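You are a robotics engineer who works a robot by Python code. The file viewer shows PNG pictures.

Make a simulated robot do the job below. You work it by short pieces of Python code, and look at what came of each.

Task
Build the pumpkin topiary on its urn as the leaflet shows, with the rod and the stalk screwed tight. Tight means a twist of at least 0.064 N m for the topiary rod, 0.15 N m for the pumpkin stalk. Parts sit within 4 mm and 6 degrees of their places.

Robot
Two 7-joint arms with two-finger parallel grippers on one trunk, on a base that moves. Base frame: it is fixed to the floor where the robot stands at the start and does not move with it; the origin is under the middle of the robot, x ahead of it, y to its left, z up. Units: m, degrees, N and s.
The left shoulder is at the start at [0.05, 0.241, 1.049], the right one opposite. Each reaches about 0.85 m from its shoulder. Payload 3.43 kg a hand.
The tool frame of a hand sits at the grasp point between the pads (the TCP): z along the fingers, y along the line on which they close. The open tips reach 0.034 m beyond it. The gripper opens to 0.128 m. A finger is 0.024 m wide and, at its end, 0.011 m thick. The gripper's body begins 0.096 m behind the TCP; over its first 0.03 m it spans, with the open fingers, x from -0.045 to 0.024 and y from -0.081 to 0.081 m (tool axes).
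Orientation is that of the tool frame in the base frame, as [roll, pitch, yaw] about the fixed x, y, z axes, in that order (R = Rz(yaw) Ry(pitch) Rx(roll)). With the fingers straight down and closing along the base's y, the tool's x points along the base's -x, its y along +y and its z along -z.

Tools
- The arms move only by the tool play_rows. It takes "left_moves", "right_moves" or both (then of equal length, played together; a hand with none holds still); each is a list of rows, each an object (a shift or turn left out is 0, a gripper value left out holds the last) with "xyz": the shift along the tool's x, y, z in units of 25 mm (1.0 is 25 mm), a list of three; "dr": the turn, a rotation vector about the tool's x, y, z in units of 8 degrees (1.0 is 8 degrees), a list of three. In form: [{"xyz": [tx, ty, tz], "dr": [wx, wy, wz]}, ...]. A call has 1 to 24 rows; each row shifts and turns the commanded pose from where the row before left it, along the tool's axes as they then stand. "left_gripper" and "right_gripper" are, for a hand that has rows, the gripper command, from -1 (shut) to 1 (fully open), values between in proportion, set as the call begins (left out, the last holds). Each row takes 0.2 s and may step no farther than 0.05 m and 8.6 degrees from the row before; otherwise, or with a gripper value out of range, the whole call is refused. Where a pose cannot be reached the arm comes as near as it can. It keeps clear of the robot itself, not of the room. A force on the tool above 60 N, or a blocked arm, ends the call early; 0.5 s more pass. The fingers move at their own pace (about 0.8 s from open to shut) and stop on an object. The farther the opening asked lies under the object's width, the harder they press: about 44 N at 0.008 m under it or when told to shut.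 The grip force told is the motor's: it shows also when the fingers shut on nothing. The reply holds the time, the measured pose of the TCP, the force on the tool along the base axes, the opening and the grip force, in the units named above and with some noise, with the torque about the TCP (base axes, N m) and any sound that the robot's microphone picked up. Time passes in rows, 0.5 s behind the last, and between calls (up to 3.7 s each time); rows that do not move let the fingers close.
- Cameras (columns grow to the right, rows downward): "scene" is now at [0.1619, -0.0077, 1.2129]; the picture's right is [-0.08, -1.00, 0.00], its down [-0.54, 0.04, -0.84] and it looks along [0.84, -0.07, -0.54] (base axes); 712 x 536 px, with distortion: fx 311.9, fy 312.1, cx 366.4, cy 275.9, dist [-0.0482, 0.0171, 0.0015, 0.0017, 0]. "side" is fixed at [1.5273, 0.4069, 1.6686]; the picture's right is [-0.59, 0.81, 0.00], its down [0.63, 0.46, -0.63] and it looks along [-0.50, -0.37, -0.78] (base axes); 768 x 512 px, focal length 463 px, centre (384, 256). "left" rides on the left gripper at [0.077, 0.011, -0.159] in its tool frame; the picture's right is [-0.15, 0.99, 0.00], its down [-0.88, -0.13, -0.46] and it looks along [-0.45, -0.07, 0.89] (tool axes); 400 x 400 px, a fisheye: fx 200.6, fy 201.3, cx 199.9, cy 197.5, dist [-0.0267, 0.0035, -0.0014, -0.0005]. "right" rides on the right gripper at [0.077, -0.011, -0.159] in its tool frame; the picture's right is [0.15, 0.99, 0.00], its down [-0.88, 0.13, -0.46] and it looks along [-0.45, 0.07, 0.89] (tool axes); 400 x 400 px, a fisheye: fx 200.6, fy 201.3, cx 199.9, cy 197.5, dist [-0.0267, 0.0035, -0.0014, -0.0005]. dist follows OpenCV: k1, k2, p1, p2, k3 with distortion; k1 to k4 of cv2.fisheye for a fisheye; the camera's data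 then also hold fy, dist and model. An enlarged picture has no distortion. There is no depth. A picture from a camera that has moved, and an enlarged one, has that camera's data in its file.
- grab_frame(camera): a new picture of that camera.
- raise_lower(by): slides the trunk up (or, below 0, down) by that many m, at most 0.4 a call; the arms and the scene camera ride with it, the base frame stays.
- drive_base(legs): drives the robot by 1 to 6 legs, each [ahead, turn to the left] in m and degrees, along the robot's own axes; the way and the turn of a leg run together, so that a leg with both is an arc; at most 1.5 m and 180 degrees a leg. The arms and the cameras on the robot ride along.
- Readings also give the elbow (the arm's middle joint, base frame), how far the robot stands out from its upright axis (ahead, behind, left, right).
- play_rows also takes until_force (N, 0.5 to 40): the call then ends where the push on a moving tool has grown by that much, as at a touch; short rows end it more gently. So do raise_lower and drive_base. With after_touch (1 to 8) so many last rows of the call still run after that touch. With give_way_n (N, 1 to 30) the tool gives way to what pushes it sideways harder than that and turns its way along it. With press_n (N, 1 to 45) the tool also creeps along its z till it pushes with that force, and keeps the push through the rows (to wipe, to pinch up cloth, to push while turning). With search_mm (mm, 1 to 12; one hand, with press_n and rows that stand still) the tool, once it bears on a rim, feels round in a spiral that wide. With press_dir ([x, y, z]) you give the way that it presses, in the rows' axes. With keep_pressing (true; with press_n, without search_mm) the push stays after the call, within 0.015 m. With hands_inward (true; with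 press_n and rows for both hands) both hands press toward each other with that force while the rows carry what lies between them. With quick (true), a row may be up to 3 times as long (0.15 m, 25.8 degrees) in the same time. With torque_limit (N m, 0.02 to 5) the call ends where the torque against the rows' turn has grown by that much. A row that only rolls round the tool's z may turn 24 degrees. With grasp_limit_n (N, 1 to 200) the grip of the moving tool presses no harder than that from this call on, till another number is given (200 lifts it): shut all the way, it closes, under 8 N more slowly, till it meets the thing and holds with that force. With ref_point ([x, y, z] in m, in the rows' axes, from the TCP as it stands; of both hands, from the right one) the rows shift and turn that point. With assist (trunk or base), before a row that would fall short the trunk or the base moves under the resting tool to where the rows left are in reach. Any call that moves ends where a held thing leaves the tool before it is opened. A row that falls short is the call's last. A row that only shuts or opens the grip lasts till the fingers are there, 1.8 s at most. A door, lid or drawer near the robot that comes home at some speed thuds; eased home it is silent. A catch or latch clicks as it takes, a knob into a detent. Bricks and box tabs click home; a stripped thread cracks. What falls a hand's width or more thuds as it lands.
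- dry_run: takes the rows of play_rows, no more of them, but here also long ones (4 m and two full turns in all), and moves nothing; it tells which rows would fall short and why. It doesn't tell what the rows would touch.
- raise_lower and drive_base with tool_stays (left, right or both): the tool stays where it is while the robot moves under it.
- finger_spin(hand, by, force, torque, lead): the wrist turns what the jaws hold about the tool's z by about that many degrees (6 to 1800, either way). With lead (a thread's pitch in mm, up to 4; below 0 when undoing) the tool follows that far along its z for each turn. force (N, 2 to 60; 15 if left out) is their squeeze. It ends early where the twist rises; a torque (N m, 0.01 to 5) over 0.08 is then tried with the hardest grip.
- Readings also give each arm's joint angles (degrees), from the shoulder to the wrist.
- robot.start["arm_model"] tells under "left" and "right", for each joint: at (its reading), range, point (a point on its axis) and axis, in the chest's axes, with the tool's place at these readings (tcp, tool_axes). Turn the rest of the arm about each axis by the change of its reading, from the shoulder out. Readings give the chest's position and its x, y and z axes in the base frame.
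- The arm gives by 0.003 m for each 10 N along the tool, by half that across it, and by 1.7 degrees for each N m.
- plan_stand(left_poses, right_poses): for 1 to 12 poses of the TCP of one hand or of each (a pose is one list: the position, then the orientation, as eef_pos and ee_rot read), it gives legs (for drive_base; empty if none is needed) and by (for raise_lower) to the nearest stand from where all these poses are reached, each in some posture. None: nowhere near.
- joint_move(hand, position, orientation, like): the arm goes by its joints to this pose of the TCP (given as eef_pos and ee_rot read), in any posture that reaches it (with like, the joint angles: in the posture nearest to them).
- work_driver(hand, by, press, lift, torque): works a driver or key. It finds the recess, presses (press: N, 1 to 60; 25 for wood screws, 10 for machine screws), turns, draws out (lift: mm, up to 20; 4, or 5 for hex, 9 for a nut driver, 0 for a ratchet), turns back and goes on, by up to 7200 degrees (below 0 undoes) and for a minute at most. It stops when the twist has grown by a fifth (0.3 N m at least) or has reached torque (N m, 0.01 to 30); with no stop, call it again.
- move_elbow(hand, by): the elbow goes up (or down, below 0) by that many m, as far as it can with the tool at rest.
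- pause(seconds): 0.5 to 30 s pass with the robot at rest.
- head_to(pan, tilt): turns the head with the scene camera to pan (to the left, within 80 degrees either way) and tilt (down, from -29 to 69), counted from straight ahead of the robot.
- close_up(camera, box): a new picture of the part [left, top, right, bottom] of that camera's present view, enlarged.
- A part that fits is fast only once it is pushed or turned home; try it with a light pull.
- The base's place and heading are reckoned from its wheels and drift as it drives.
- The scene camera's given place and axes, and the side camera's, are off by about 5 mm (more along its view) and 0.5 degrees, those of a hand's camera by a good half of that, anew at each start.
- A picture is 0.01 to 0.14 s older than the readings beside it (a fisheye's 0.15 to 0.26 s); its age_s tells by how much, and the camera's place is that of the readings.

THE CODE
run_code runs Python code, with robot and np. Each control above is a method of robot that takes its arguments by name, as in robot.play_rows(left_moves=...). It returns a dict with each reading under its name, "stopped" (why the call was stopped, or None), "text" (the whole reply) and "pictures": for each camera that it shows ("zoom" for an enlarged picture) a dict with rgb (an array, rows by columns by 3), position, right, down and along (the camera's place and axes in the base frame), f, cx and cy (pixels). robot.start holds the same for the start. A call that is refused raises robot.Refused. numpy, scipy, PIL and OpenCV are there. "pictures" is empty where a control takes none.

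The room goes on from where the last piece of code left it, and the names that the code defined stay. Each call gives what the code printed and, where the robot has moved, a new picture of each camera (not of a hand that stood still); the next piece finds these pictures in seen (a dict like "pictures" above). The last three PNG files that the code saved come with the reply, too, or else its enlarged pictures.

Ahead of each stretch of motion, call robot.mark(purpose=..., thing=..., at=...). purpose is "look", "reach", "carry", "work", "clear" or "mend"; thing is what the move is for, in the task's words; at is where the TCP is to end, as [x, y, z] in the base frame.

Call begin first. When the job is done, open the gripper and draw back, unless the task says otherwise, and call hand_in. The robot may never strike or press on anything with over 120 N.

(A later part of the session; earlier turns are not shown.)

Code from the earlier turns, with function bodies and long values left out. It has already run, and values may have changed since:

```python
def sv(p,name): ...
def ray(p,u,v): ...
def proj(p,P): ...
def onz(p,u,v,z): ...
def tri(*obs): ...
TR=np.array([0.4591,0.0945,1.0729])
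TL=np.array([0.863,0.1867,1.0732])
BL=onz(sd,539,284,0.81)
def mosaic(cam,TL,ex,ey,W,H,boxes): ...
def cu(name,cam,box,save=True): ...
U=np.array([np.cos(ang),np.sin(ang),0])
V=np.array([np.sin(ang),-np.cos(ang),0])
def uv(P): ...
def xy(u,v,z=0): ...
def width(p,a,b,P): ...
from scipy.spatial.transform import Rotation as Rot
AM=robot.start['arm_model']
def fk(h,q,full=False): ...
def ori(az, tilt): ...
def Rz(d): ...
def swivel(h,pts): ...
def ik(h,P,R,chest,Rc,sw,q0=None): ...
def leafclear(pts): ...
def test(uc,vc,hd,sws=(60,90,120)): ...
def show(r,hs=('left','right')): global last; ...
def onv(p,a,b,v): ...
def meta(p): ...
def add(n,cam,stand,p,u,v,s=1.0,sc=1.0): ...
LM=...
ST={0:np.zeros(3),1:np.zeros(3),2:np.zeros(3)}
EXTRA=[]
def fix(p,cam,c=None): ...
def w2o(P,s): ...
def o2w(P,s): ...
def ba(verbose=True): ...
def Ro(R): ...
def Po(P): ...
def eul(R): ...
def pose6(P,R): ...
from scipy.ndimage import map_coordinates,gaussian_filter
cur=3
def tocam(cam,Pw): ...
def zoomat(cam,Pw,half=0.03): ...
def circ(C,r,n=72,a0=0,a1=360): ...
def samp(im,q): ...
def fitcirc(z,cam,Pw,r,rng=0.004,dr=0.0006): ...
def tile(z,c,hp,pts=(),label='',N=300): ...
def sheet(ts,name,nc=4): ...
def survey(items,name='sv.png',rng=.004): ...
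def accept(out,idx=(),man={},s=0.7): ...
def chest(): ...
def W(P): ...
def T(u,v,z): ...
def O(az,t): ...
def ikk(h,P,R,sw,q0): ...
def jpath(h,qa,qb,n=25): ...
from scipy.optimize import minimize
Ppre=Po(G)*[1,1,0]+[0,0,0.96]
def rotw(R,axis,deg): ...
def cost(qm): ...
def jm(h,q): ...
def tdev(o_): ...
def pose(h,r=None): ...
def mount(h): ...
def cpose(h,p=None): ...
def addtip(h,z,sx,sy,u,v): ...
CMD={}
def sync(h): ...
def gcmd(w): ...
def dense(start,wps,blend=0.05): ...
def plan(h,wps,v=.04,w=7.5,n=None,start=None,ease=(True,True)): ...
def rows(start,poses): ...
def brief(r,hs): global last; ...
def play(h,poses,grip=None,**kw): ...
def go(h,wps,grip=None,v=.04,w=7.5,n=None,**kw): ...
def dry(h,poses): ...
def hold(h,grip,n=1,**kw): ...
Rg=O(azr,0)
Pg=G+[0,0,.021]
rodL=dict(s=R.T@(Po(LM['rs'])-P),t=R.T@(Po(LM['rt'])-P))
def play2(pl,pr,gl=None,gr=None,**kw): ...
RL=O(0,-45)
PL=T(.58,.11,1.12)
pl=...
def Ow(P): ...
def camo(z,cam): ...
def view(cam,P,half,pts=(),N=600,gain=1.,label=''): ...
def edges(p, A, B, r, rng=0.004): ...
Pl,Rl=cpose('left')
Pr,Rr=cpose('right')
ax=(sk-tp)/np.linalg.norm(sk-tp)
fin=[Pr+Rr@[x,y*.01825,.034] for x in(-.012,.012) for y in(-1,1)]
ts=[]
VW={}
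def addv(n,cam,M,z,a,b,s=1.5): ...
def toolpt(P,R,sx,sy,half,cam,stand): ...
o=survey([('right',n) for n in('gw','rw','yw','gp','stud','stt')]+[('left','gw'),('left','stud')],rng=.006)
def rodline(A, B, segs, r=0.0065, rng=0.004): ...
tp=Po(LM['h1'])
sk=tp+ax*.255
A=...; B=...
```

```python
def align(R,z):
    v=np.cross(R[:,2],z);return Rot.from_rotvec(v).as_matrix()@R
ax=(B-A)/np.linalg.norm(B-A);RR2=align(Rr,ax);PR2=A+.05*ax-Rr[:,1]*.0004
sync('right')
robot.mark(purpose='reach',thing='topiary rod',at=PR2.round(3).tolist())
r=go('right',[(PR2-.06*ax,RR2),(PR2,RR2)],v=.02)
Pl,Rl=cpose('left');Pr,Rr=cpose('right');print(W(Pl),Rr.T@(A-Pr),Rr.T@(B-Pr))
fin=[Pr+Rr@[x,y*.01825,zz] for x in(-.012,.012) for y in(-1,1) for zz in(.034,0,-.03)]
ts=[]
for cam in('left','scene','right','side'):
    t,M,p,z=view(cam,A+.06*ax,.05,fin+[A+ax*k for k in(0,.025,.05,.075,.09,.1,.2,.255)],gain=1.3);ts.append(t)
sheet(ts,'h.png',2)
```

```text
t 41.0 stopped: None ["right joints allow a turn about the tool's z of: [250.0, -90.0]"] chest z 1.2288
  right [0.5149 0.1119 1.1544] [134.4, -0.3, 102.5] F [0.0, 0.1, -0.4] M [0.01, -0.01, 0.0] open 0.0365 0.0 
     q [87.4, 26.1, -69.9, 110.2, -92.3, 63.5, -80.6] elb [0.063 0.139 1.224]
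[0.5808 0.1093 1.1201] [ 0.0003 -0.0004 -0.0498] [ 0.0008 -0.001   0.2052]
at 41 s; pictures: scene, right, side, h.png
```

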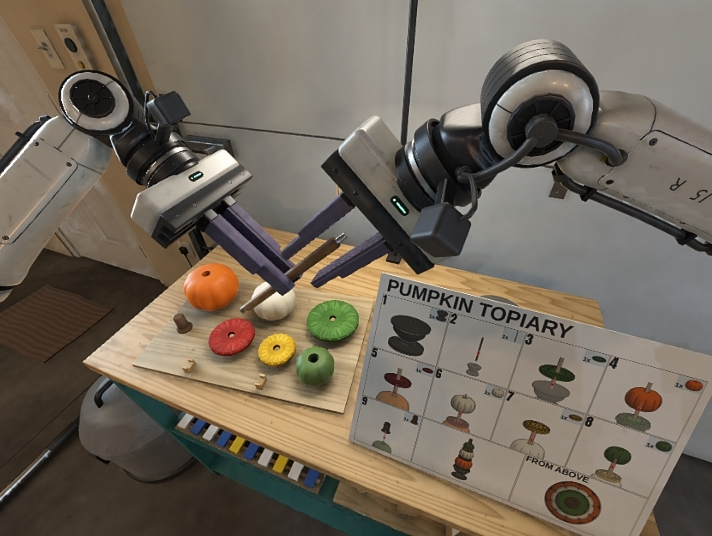

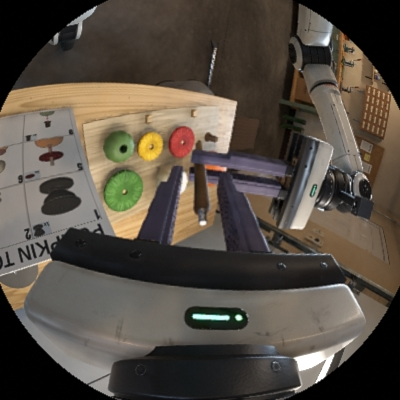

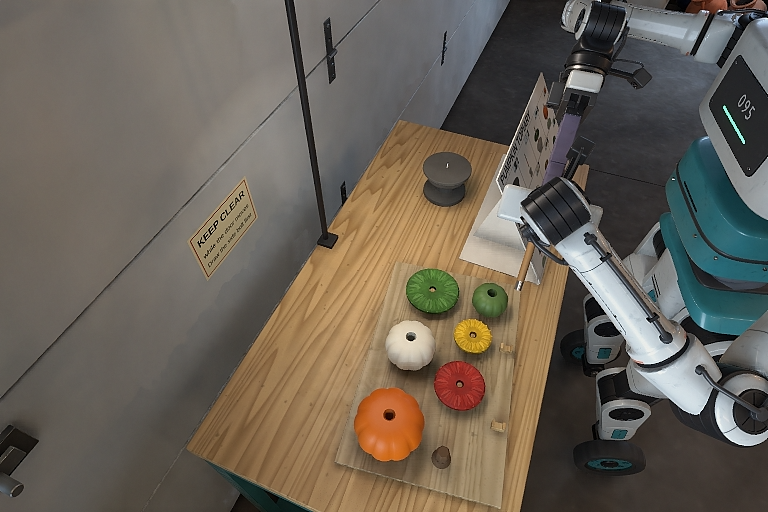

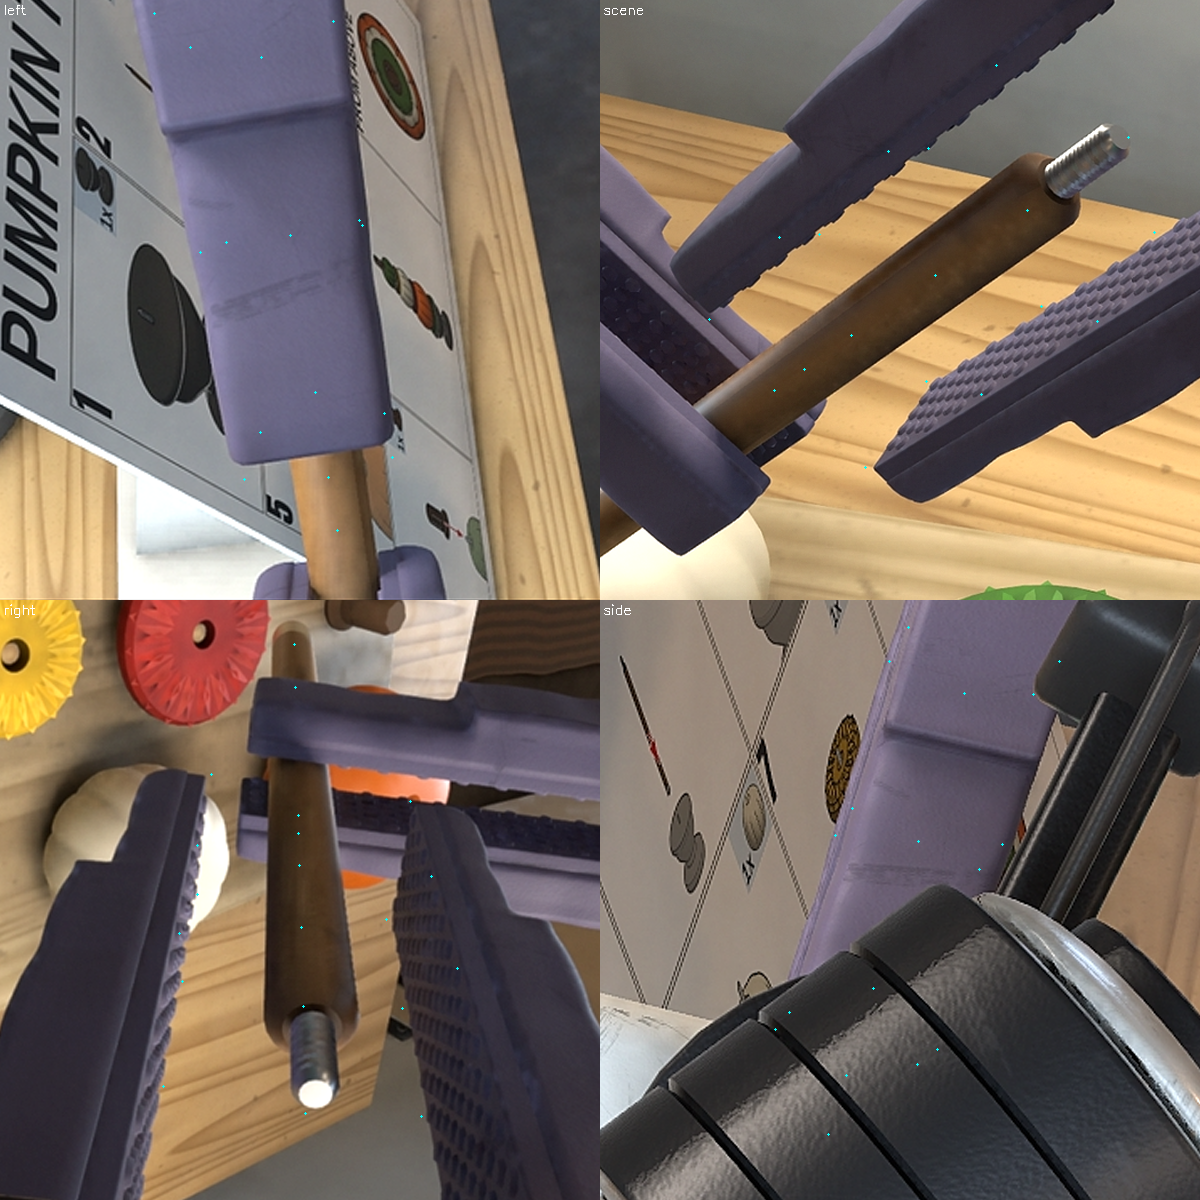

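```python
A=Pl+Rl@[0.1224,0.0005,0.0235];B=Pl+Rl@[-0.1326,0.0005,0.0218];m=Rr.T@(A+(B-A)*.055/.255-Pr);print(m)
r=play('right',[(CMD['right'][0]+Rr@[m[0]*.7,m[1]*.7,0],CMD['right'][1])],grip=0)
if .009<r['right_opening']<.015:
    Pc=PL-.10*RL[:,2]+Ro(U)*.07-[0,0,.04]
    robot.mark(purpose='clear',thing='topiary rod',at=Pc.round(3).tolist())
    r=play('left',[CMD['left']]*3+plan('left',[(PL-.06*RL[:,2],RL,.02),(Pc,O(10,-25))],v=.03,w=6),grip=.07)
Pr,Rr=cpose('right')
A,B=rodline(A,B,[('scene',.1,.17),('scene',.17,.25),('left',.09,.16),('side',.17,.25),('side',.09,.17),('right',.12,.25)])
print('right frame',Rr.T@(A-Pr),Rr.T@(B-Pr))
t,M,p,z=view('scene',B,.02,[B]);t2,M,p,z=view('side',B,.02,[B]);sheet([t,t2],'h.png',2)
```

```text
[ 0.0011 -0.      0.0036]
t 41.8 stopped: None ["right joints allow a turn about the tool's z of: [250.0, -90.0]"] chest z 1.2288
  right [0.5135 0.1095 1.1543] [134.5, -0.3, 102.6] F [-0.2, -0.9, -0.6] M [-0.02, 0.11, -0.01] open 0.0118 44.2 
     q [87.6, 26.1, -69.8, 110.3, -92.2, 63.8, -80.4] elb [0.062 0.136 1.223]
t 45.2 stopped: None ["left joints allow a turn about the tool's z of: [270.0, -70.0]"] chest z 1.2299
  left [0.7213 0.1097 1.1495] [179.8, -24.8, -177.7] F [-0.8, -0.2, -0.1] M [0.02, 0.0, 0.0] open 0.0708 0.0 
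     q [90.0, 50.1, -64.0, 75.9, 110.4, -113.1, 100.8] elb [ 0.844 -0.145  1.238]
   scene [ 0.6  1.1 -0. ] 3.82
   scene [1.2 1.6 0. ] 4.57
   left [1.2 1.3 0. ] 3.67
   side [ 0.1 -0.1 -0.1] 0.65
   side [-2.  -2.2  0.2] 0.33
   right [1.8 2.6 0.2] 2.74
   res [ 0.4  0.3  0.3  0.4 -1.5 -1.5 -0.5 -0.2  1.5  1.8 -0.6 -0.5]
right frame [-0.0001 -0.0006 -0.0513] [-0.0009 -0.0002  0.2037]
at 45 s; pictures: scene, right, left, side, h.png
```

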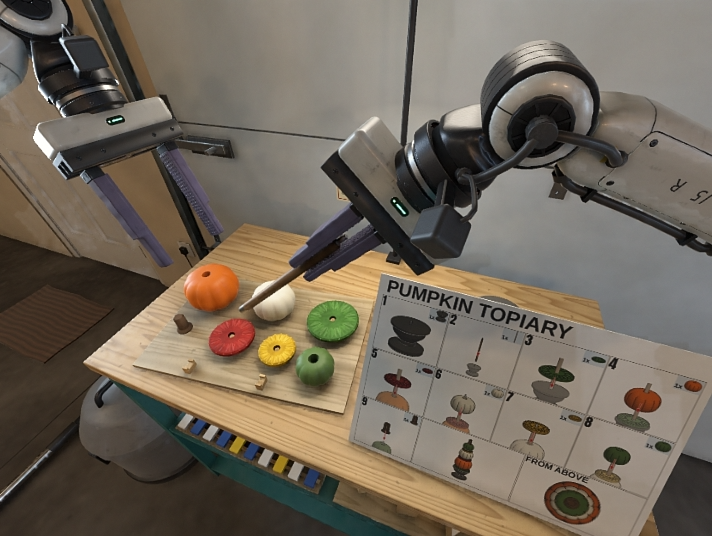

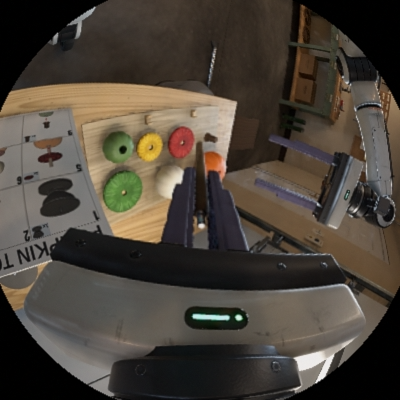

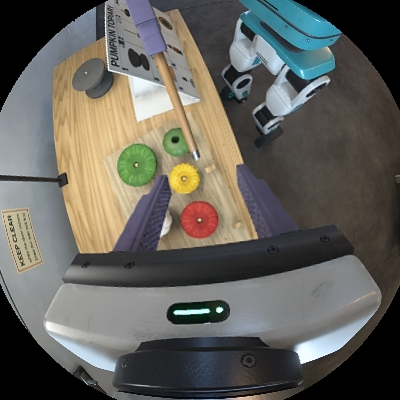

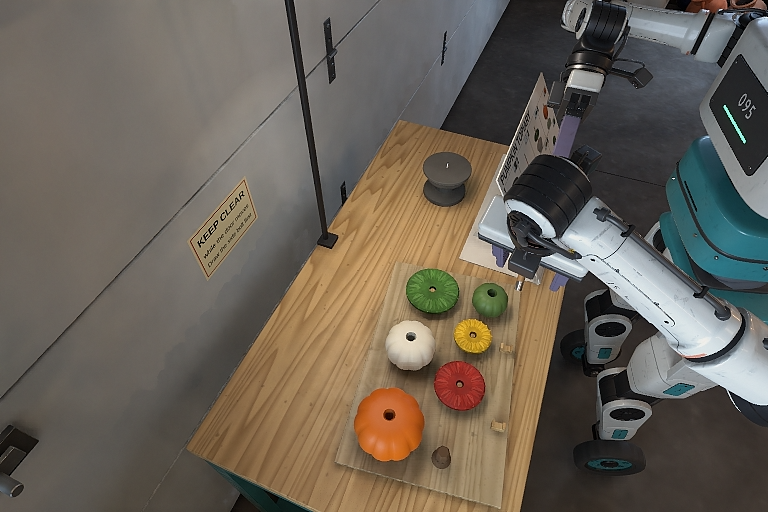

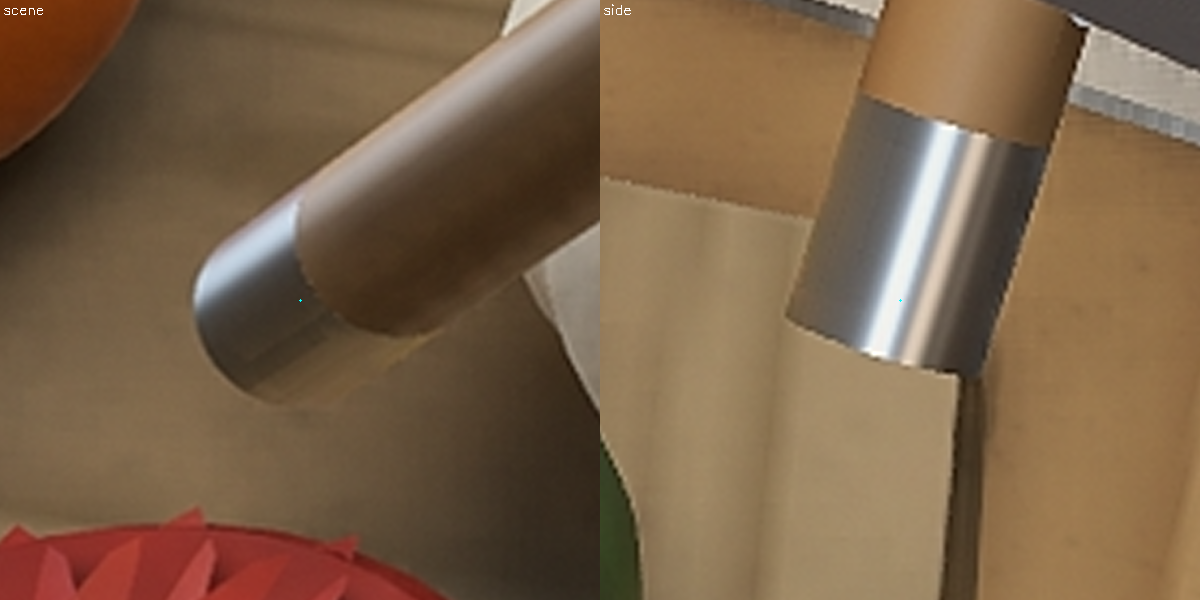

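```python
sync('right');sync('left')
STUD=Po(LM['stud']);RD=O(120,0);SOCK=0.207
w1=(T(.44,.30,1.17),align(CMD['right'][1],O(0,38)[:,2]))
Ph=STUD+[0,0,SOCK+.012]
pr=plan('right',[(*w1,.06),(Ph+[0,0,.025],RD,.02),(Ph,RD)],v=.028,w=4.5);print(len(pr),dry('right',pr))
LEAF=np.array([TL+a*(TR-TL)+b*(BL-TL) for a in np.linspace(0,1,42) for b in np.linspace(0,1,30)])
print('clear',min(np.linalg.norm(np.linspace(p,p+R[:,2]*.21,22)[:,None]-Po(LEAF)[None],axis=2).min() for p,R in pr),'lowest',min((p+R[:,2]*.207)[2] for p,R in pr))
robot.mark(purpose='carry',thing='topiary rod',at=(STUD+[0,0,SOCK]).round(3).tolist())
r=play('right',pr)
Pr,Rr=cpose('right');B=Pr+Rr@[0,0,SOCK];print('socket-stud',W(B)-W(STUD))
ts=[]
for cam,hf in(('side',.025),('left',.025),('right',.07),('scene',.05)):
    t,M,p,z=view(cam,STUD+[0,0,.004],hf,[B,STUD,Po(LM['studf'])]+[B+[0,0,k] for k in(.015,.04,.06)]+list(circ(Po(LM['studf']),.061,24)),gain=1.3);ts.append(t);VW[cam]=(M,z)
sheet(ts,'h.png',2)
```

```text
21 every row is in reach
clear 0.06569802806208232 lowest 0.9161492422066281
t 49.8 stopped: None ["right joints allow a turn about the tool's z of: [270.0, -60.0]"] chest z 1.2299
  right [0.2624 0.3459 1.1204] [179.9, 0.1, 72.3] F [-0.1, -1.2, -0.5] M [0.0, 0.01, 0.02] open 0.0117 44.2 
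     q [99.5, 26.3, -82.0, 58.1, -89.1, 104.8, -102.8] elb [0.064 0.136 1.28 ]
socket-stud [0.0005 0.0003 0.0093]
at 50 s; pictures: scene, right, side, h.png
```

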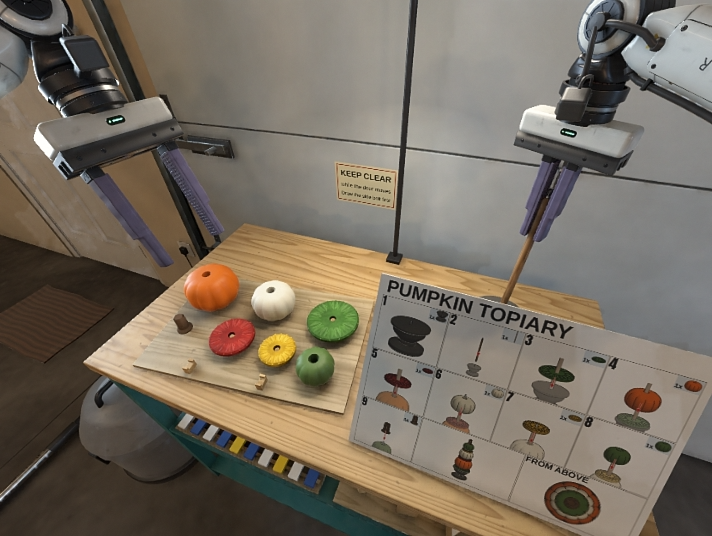

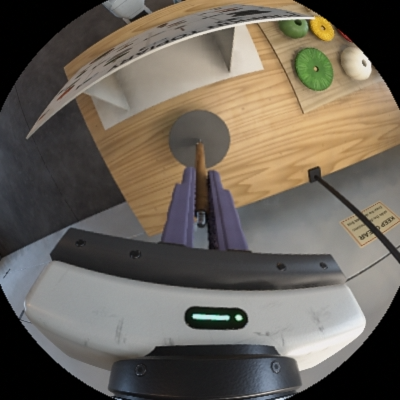

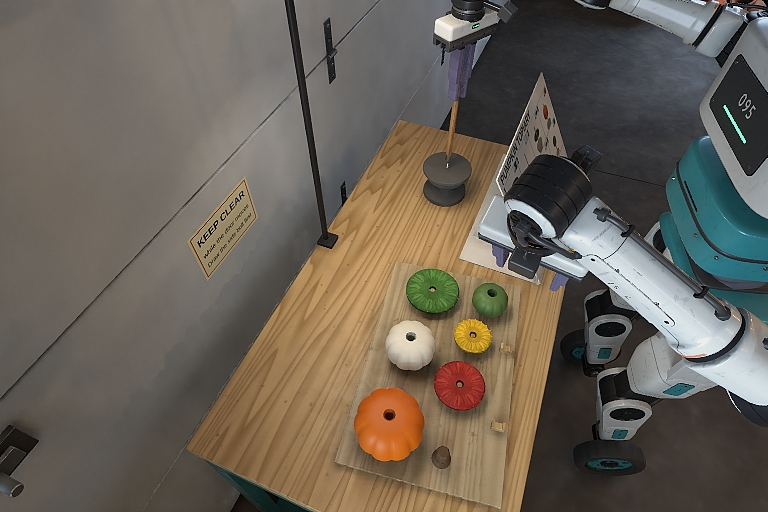

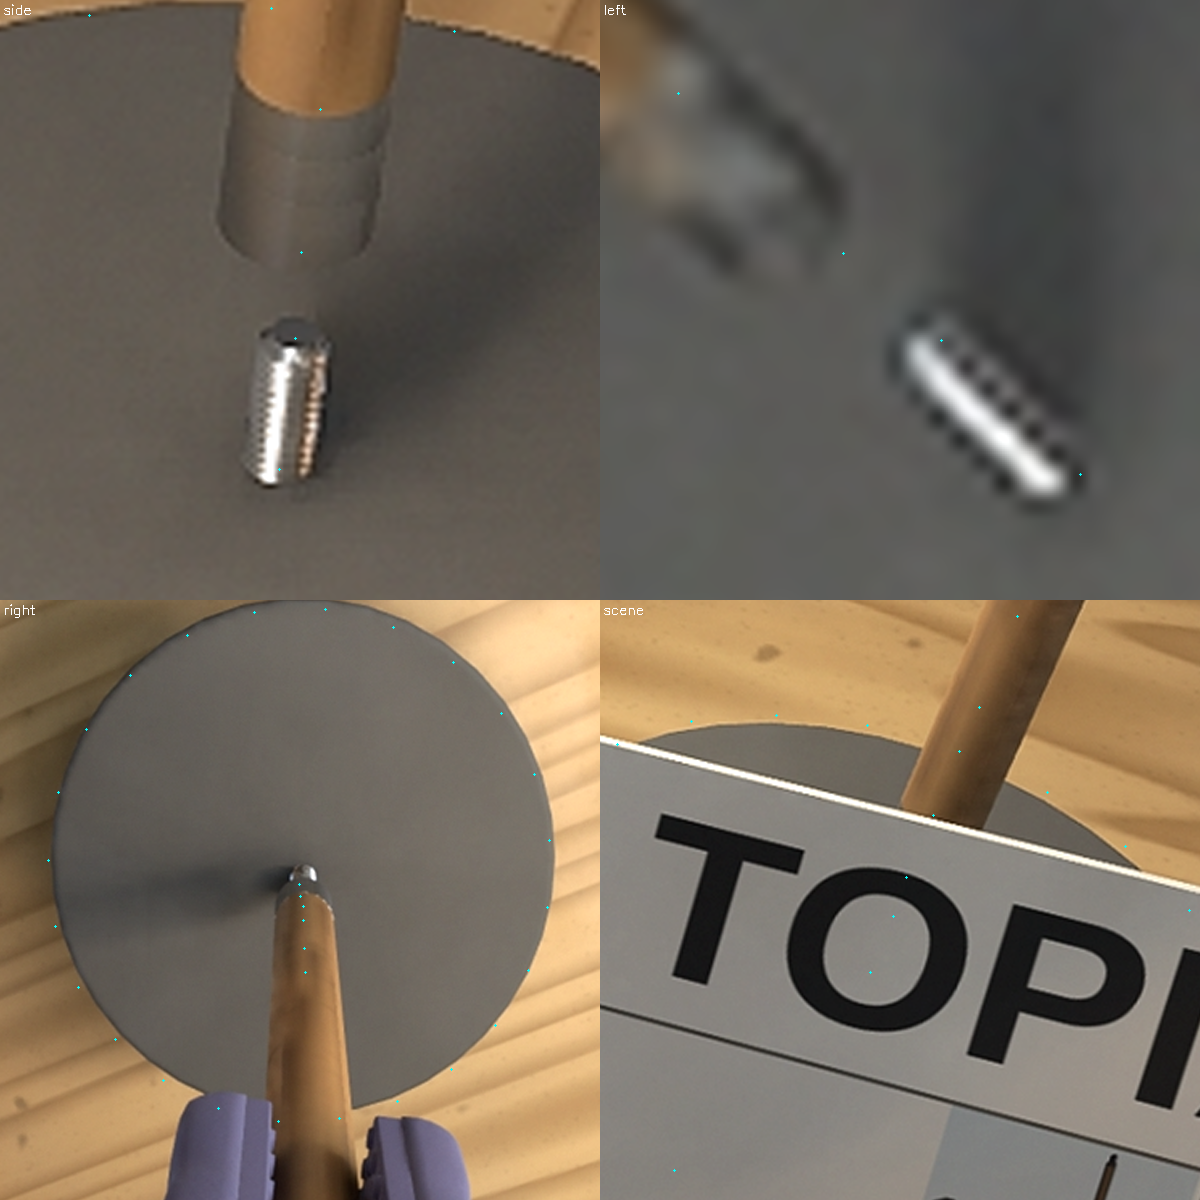

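```python
sync('right');P0=CMD['right'][0]+Ro(U)*.0008-Ro(V)*.0012
# keep the socket end where it is while the hand is set plumb
P0=P0+(CMD['right'][1][:,2]-RD[:,2])*SOCK
robot.mark(purpose='work',thing='topiary rod',at=(P0-[0,0,.016]).round(3).tolist())
r=play('right',[(P0-[0,0,k],RD) for k in(.002,.005,.008,.010,.012,.014,.016,.018,.020,.022)],until_force=4)
def studview():
    Pr,Rr=cpose('right');B=Pr+Rr@[0,0,SOCK];print('tcp',W(Pr),'socket-stud',W(B)-W(STUD));ts=[]
    for cam,P,hf in(('side',STUD,.025),('left',STUD,.03),('right',STUD+[0,0,.1],.08),('scene',Pr,.06)):
        t,M,p,z=view(cam,P,hf,[B,STUD,Po(LM['studf'])]+[STUD+[0,0,k] for k in(.1,.15,.2,.25)]+list(circ(Po(LM['studf']),.061,24)),gain=1.3);ts.append(t);VW[cam]=(M,z)
    sheet(ts,'h.png',2)
studview()
```

```text
t 52.6 stopped: stopped in row 10 (right hand): the force on the tool changed by as much as was asked; the commanded pose now lies on the row's line, as far along as the tool got ["right joints allow a turn about the tool's z of: [270.0, -70.0]", "stopped in row 10 (right hand): the force on the tool changed by as much as was asked; the commanded pose now lies on the row's line, as far along as the tool got"] chest z 1.2299
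  right [0.2622 0.3461 1.0993] [-180.0, 0.0, 72.3] F [-0.5, -0.7, -0.6] M [0.0, 0.08, 0.01] open 0.0117 44.0 
     q [97.5, 27.2, -82.4, 60.2, -89.7, 102.8, -101.8] elb [0.056 0.136 1.269]
tcp [0.2621 0.3437 1.1002] socket-stud [ 0.0004 -0.0007 -0.011 ]
at 53 s; pictures: scene, right, side, h.png
```

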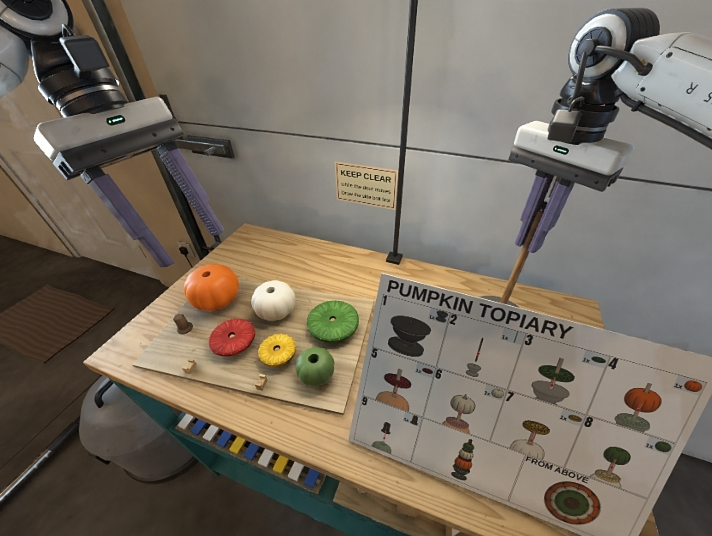

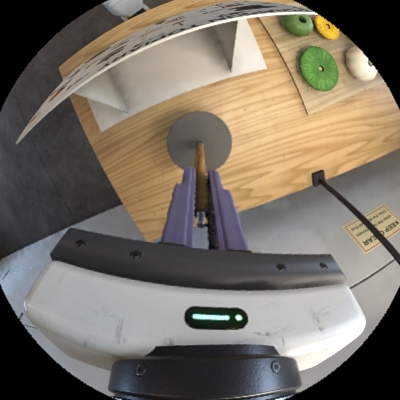

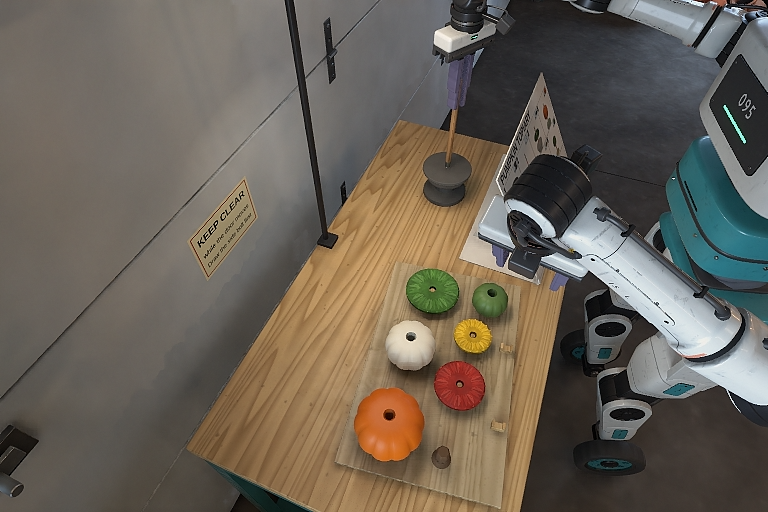

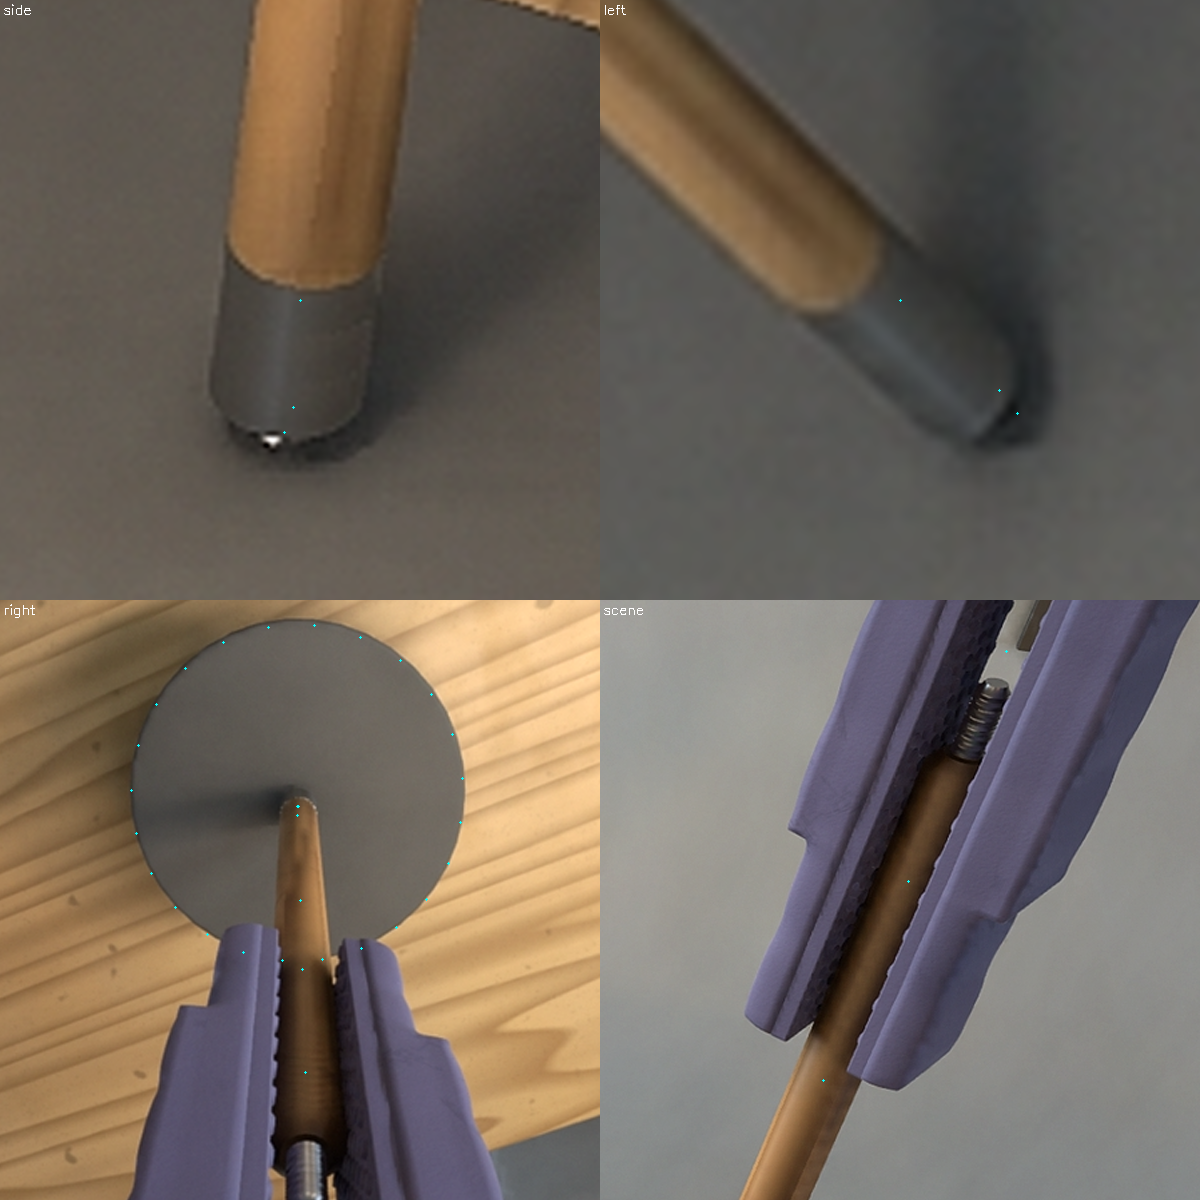

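```python
ZU0=cu('urn0','side',[390,138,510,218],False)
robot.mark(purpose='work',thing='topiary rod',at=(np.array(last['right_eef_pos'])-[0,0,.004]).round(3).tolist())
r=robot.finger_spin(hand='right',by=900,force=15,torque=0.11,lead=1.0);brief(r,['right'])
studview()
```

```text
t 85.2 stopped: None ['fingers rolled: 900.0', 'strokes: 6'] chest z 1.2299
  right [0.2612 0.3448 1.0966] [-179.9, 0.5, -108.6] F [0.5, -0.4, 0.2] M [0.02, -0.01, 0.0] open 0.0203 0.0 
     q [95.2, 26.9, -78.4, 59.9, -92.6, 104.4, 78.9] elb [0.059 0.137 1.261]
tcp [0.2625 0.3461 1.0972] socket-stud [ 0.0016  0.0004 -0.014 ]
at 85 s; pictures: scene, right, side, h.png
```

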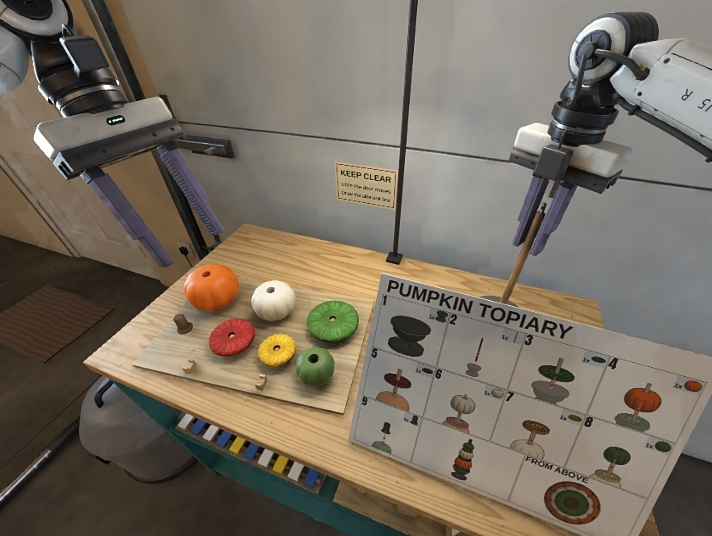

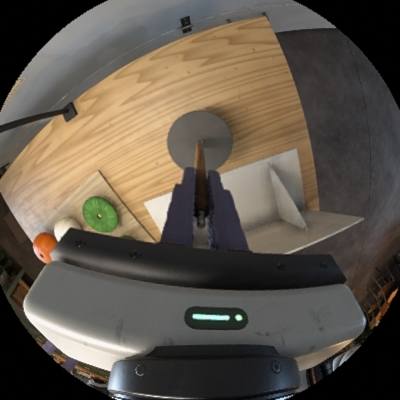

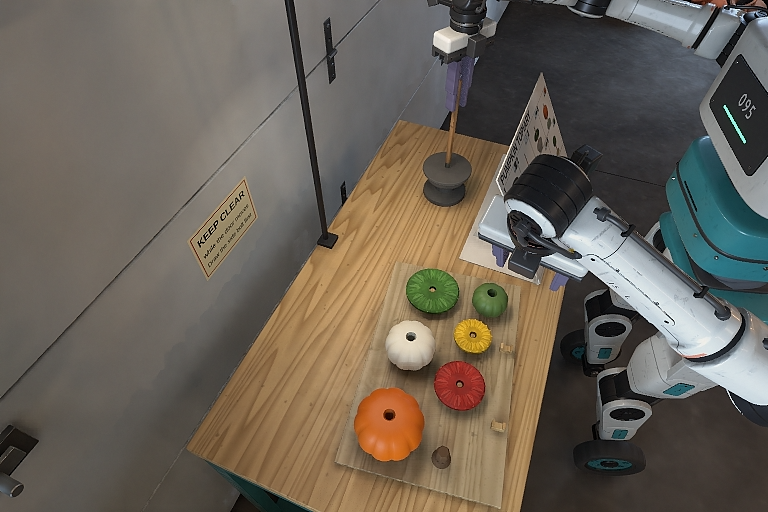

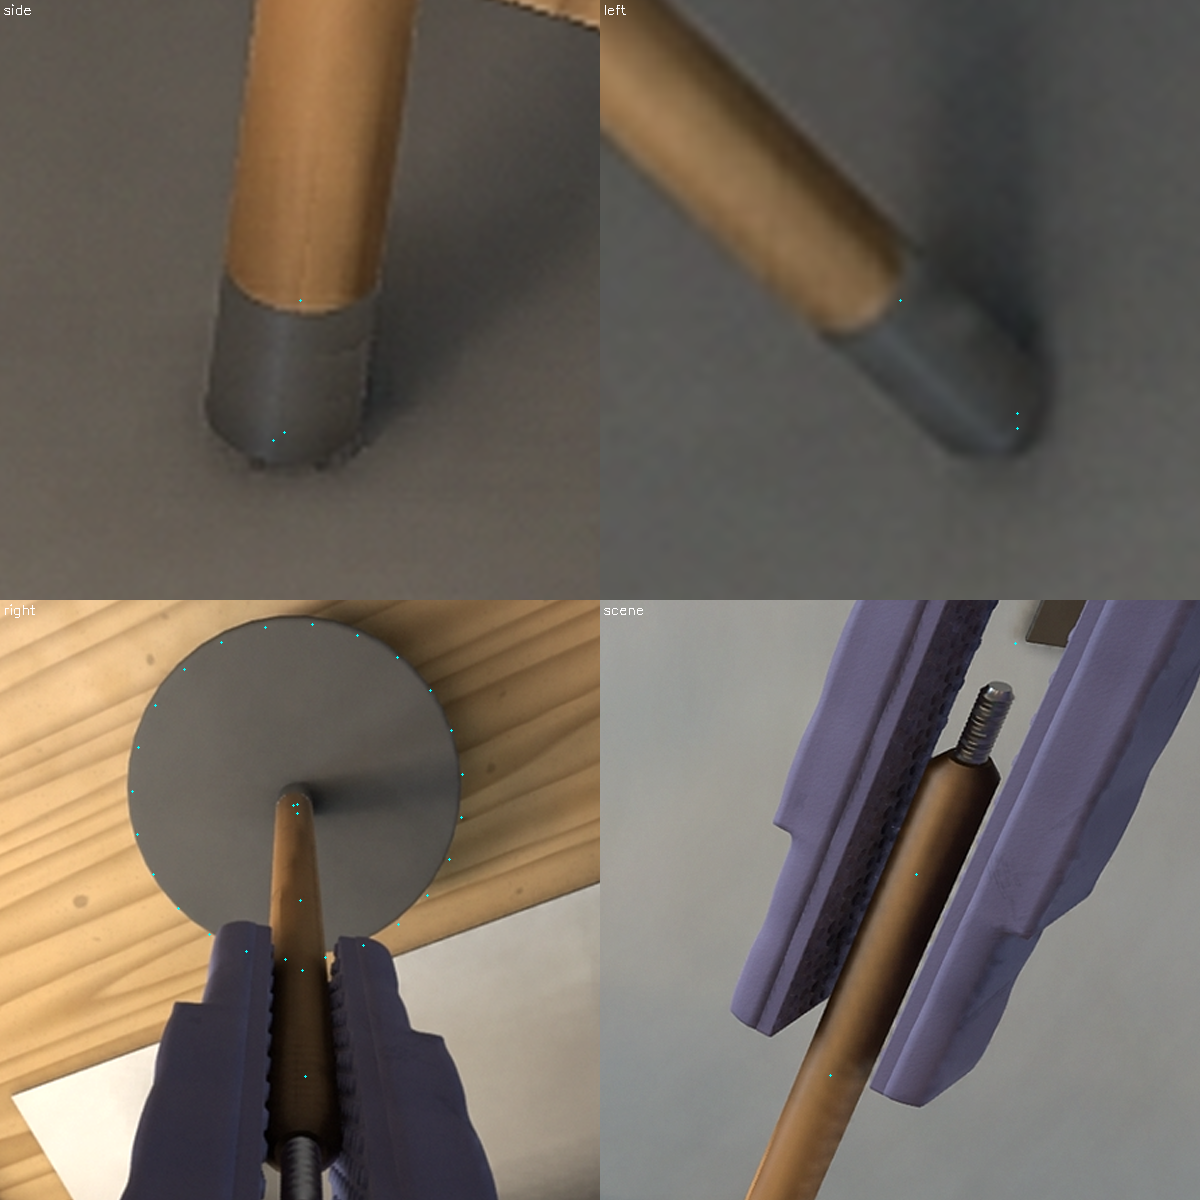

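```python
ZU1=cu('urn1','side',[390,138,510,218],False)
r=robot.finger_spin(hand='right',by=720,force=15,torque=0.11,lead=1.0);brief(r,['right'])
studview()
```

```text
t 118.6 stopped: the twist at the wrist rose to the torque asked for ['fingers rolled: 523.0', 'strokes: 6', 'stopped: the twist at the wrist rose to the torque asked for'] chest z 1.2299
  right [0.2624 0.3451 1.0971] [-180.0, -0.1, 20.7] F [0.2, -0.5, 0.1] M [-0.02, 0.0, -0.02] open 0.021 0.0 
     q [95.4, 27.1, -78.9, 60.2, -92.4, 104.0, -50.4] elb [0.057 0.137 1.258]
tcp [0.2626 0.3448 1.0969] socket-stud [ 0.001  -0.     -0.0143]
at 119 s; pictures: scene, right, side, h.png
```

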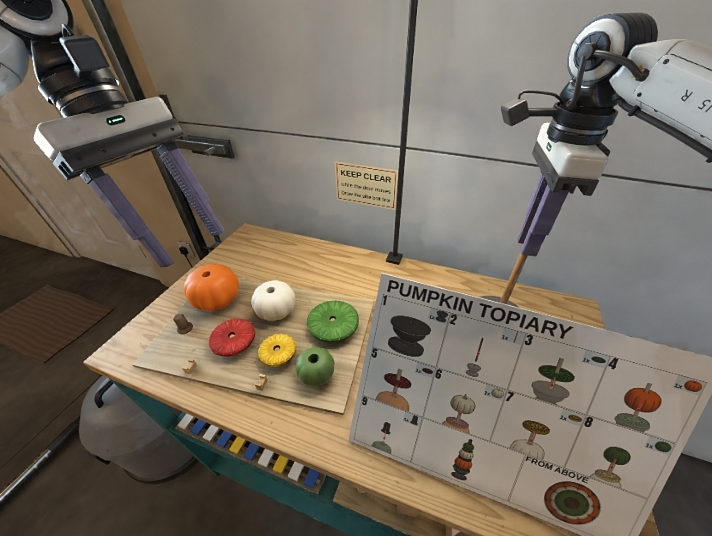

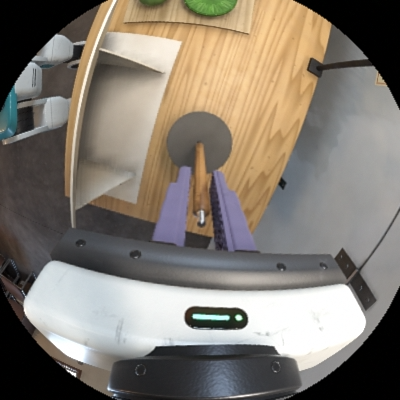

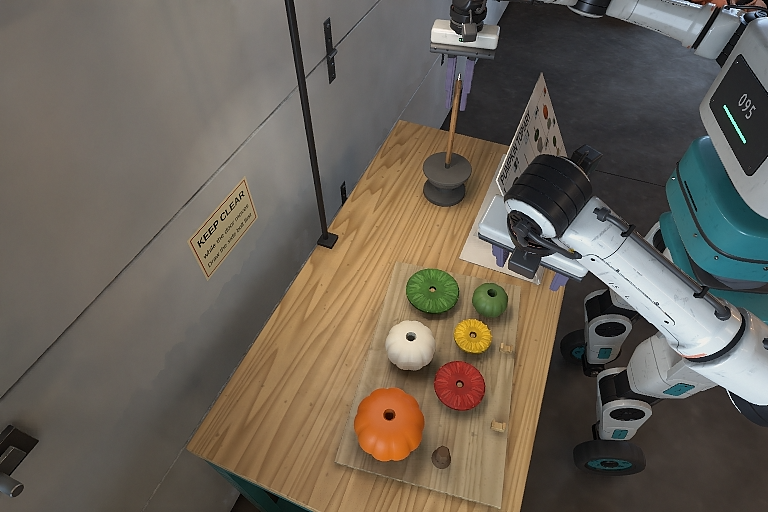

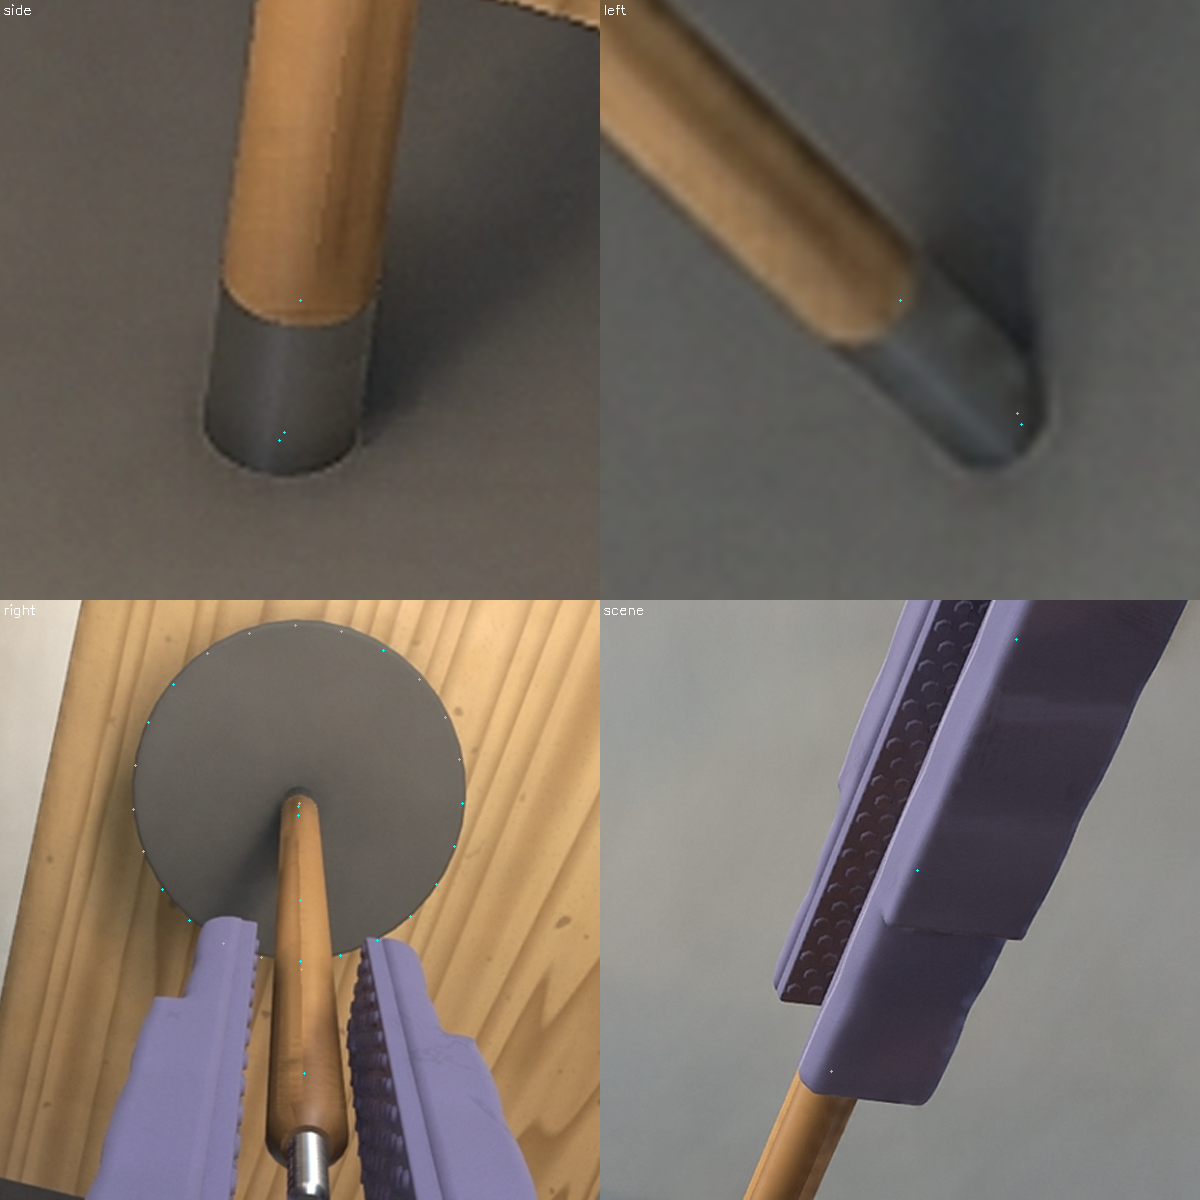

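```python
ZU2=cu('urn2','side',[390,138,510,218],False)
LM['top']=LM['studf']+[0,0,.257];EXTRA.append(lambda L,C,S:(L['top']-L['studf'])[:2]/.0004)
z=zoomat('right',LM['studf'],.08);C,rr,s=fitcirc(z,'right',LM['studf']-[0,0,.0015],.0612,.004,.001);print((C-Po(LM['studf']))*1000,rr,s)
add('studf','right',cur,z,*proj(fix(z,'right'),C+[0,0,.0015])[0],.7)
o=survey([('side','top'),('right','top'),('left','top'),('left','gw'),('left','yw'),('left','rw')])
def simik(h,q,poses,ch=None,wts=np.ones(7)):
    c,Rc=chest() if ch is None else ch;q=np.array(q,float);rg=np.array(AM[h]['range']);out=[]
    for P,R in poses:
        Pc=Rc.T@(P-c);Rl=Rc.T@R
        for it in range(12):
            p,r_,pts,axs=fk(h,q,True);e=np.r_[Pc-p,Rot.from_matrix(Rl@r_.T).as_rotvec()*.3]
            if np.linalg.norm(e)<2e-4: break
            J=np.vstack([np.cross(axs,p-pts).T,axs.T*.3]);w=wts.copy()
            for k in range(3):
                dq=np.degrees(w*(J.T@np.linalg.solve((J*w)@J.T+1e-5*np.eye(6),e)));bad=((q+dq>rg[:,1])|(q+dq<rg[:,0]))&((q>=rg[:,1]-.01)|(q<=rg[:,0]+.01))
                if not bad.any(): break
                w[bad]=0
            q=np.clip(q+dq*min(1,8/np.abs(dq).max()),rg[:,0],rg[:,1])
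        out.append((q.copy(),np.linalg.norm(e),(Rc@pts.T).T+c))
    return out
qa=[47,51.9,-37.9,102.5,67.8,-109.2,117.5]
print(simik('left',qa,plan('left',[(Pg,Rg)],v=.014,start=(Ppre,Rg)))[-1][0].round(1),'seen [39.2, 50.0, -46.6, 98.0, 60.3, -94.1, 117.6]')
print(simik('left',[39.2,50,-46.6,98,60.3,-94.1,117.6],pl)[-1][0].round(1),'seen [62.3, 43.5, -37.9, 94.5, 111.5, -99.1, 127.1]')
print(simik('right',[87.6,26.1,-69.8,110.3,-92.2,63.8,-80.4],pr)[-1][0].round(1),'seen [99.5, 26.3, -82.0, 58.1, -89.1, 104.8, -102.8]')
```

```text
[ 0.9583  0.0989 -1.5   ] 0.061855711481671474 1.3994649203995204
3 left gw [ 0.1 -1.6  0. ] r 7.5 s 2.44
4 left yw [-0.2 -1.4  0. ] r 7.4 s 2.78
5 left rw [-0.4 -1.2  0. ] r 7.4 s 2.54
[ 37.2  48.5 -43.5  97.9  58.6 -95.8 116.5] seen [39.2, 50.0, -46.6, 98.0, 60.3, -94.1, 117.6]
[  56.2   36.4  -26.    95.   104.3 -107.1  129.6] seen [62.3, 43.5, -37.9, 94.5, 111.5, -99.1, 127.1]
[ 100.3   26.5  -83.3   58.5  -87.9  104.5 -102.4] seen [99.5, 26.3, -82.0, 58.1, -89.1, 104.8, -102.8]
at 119 s; pictures: sv.png
```

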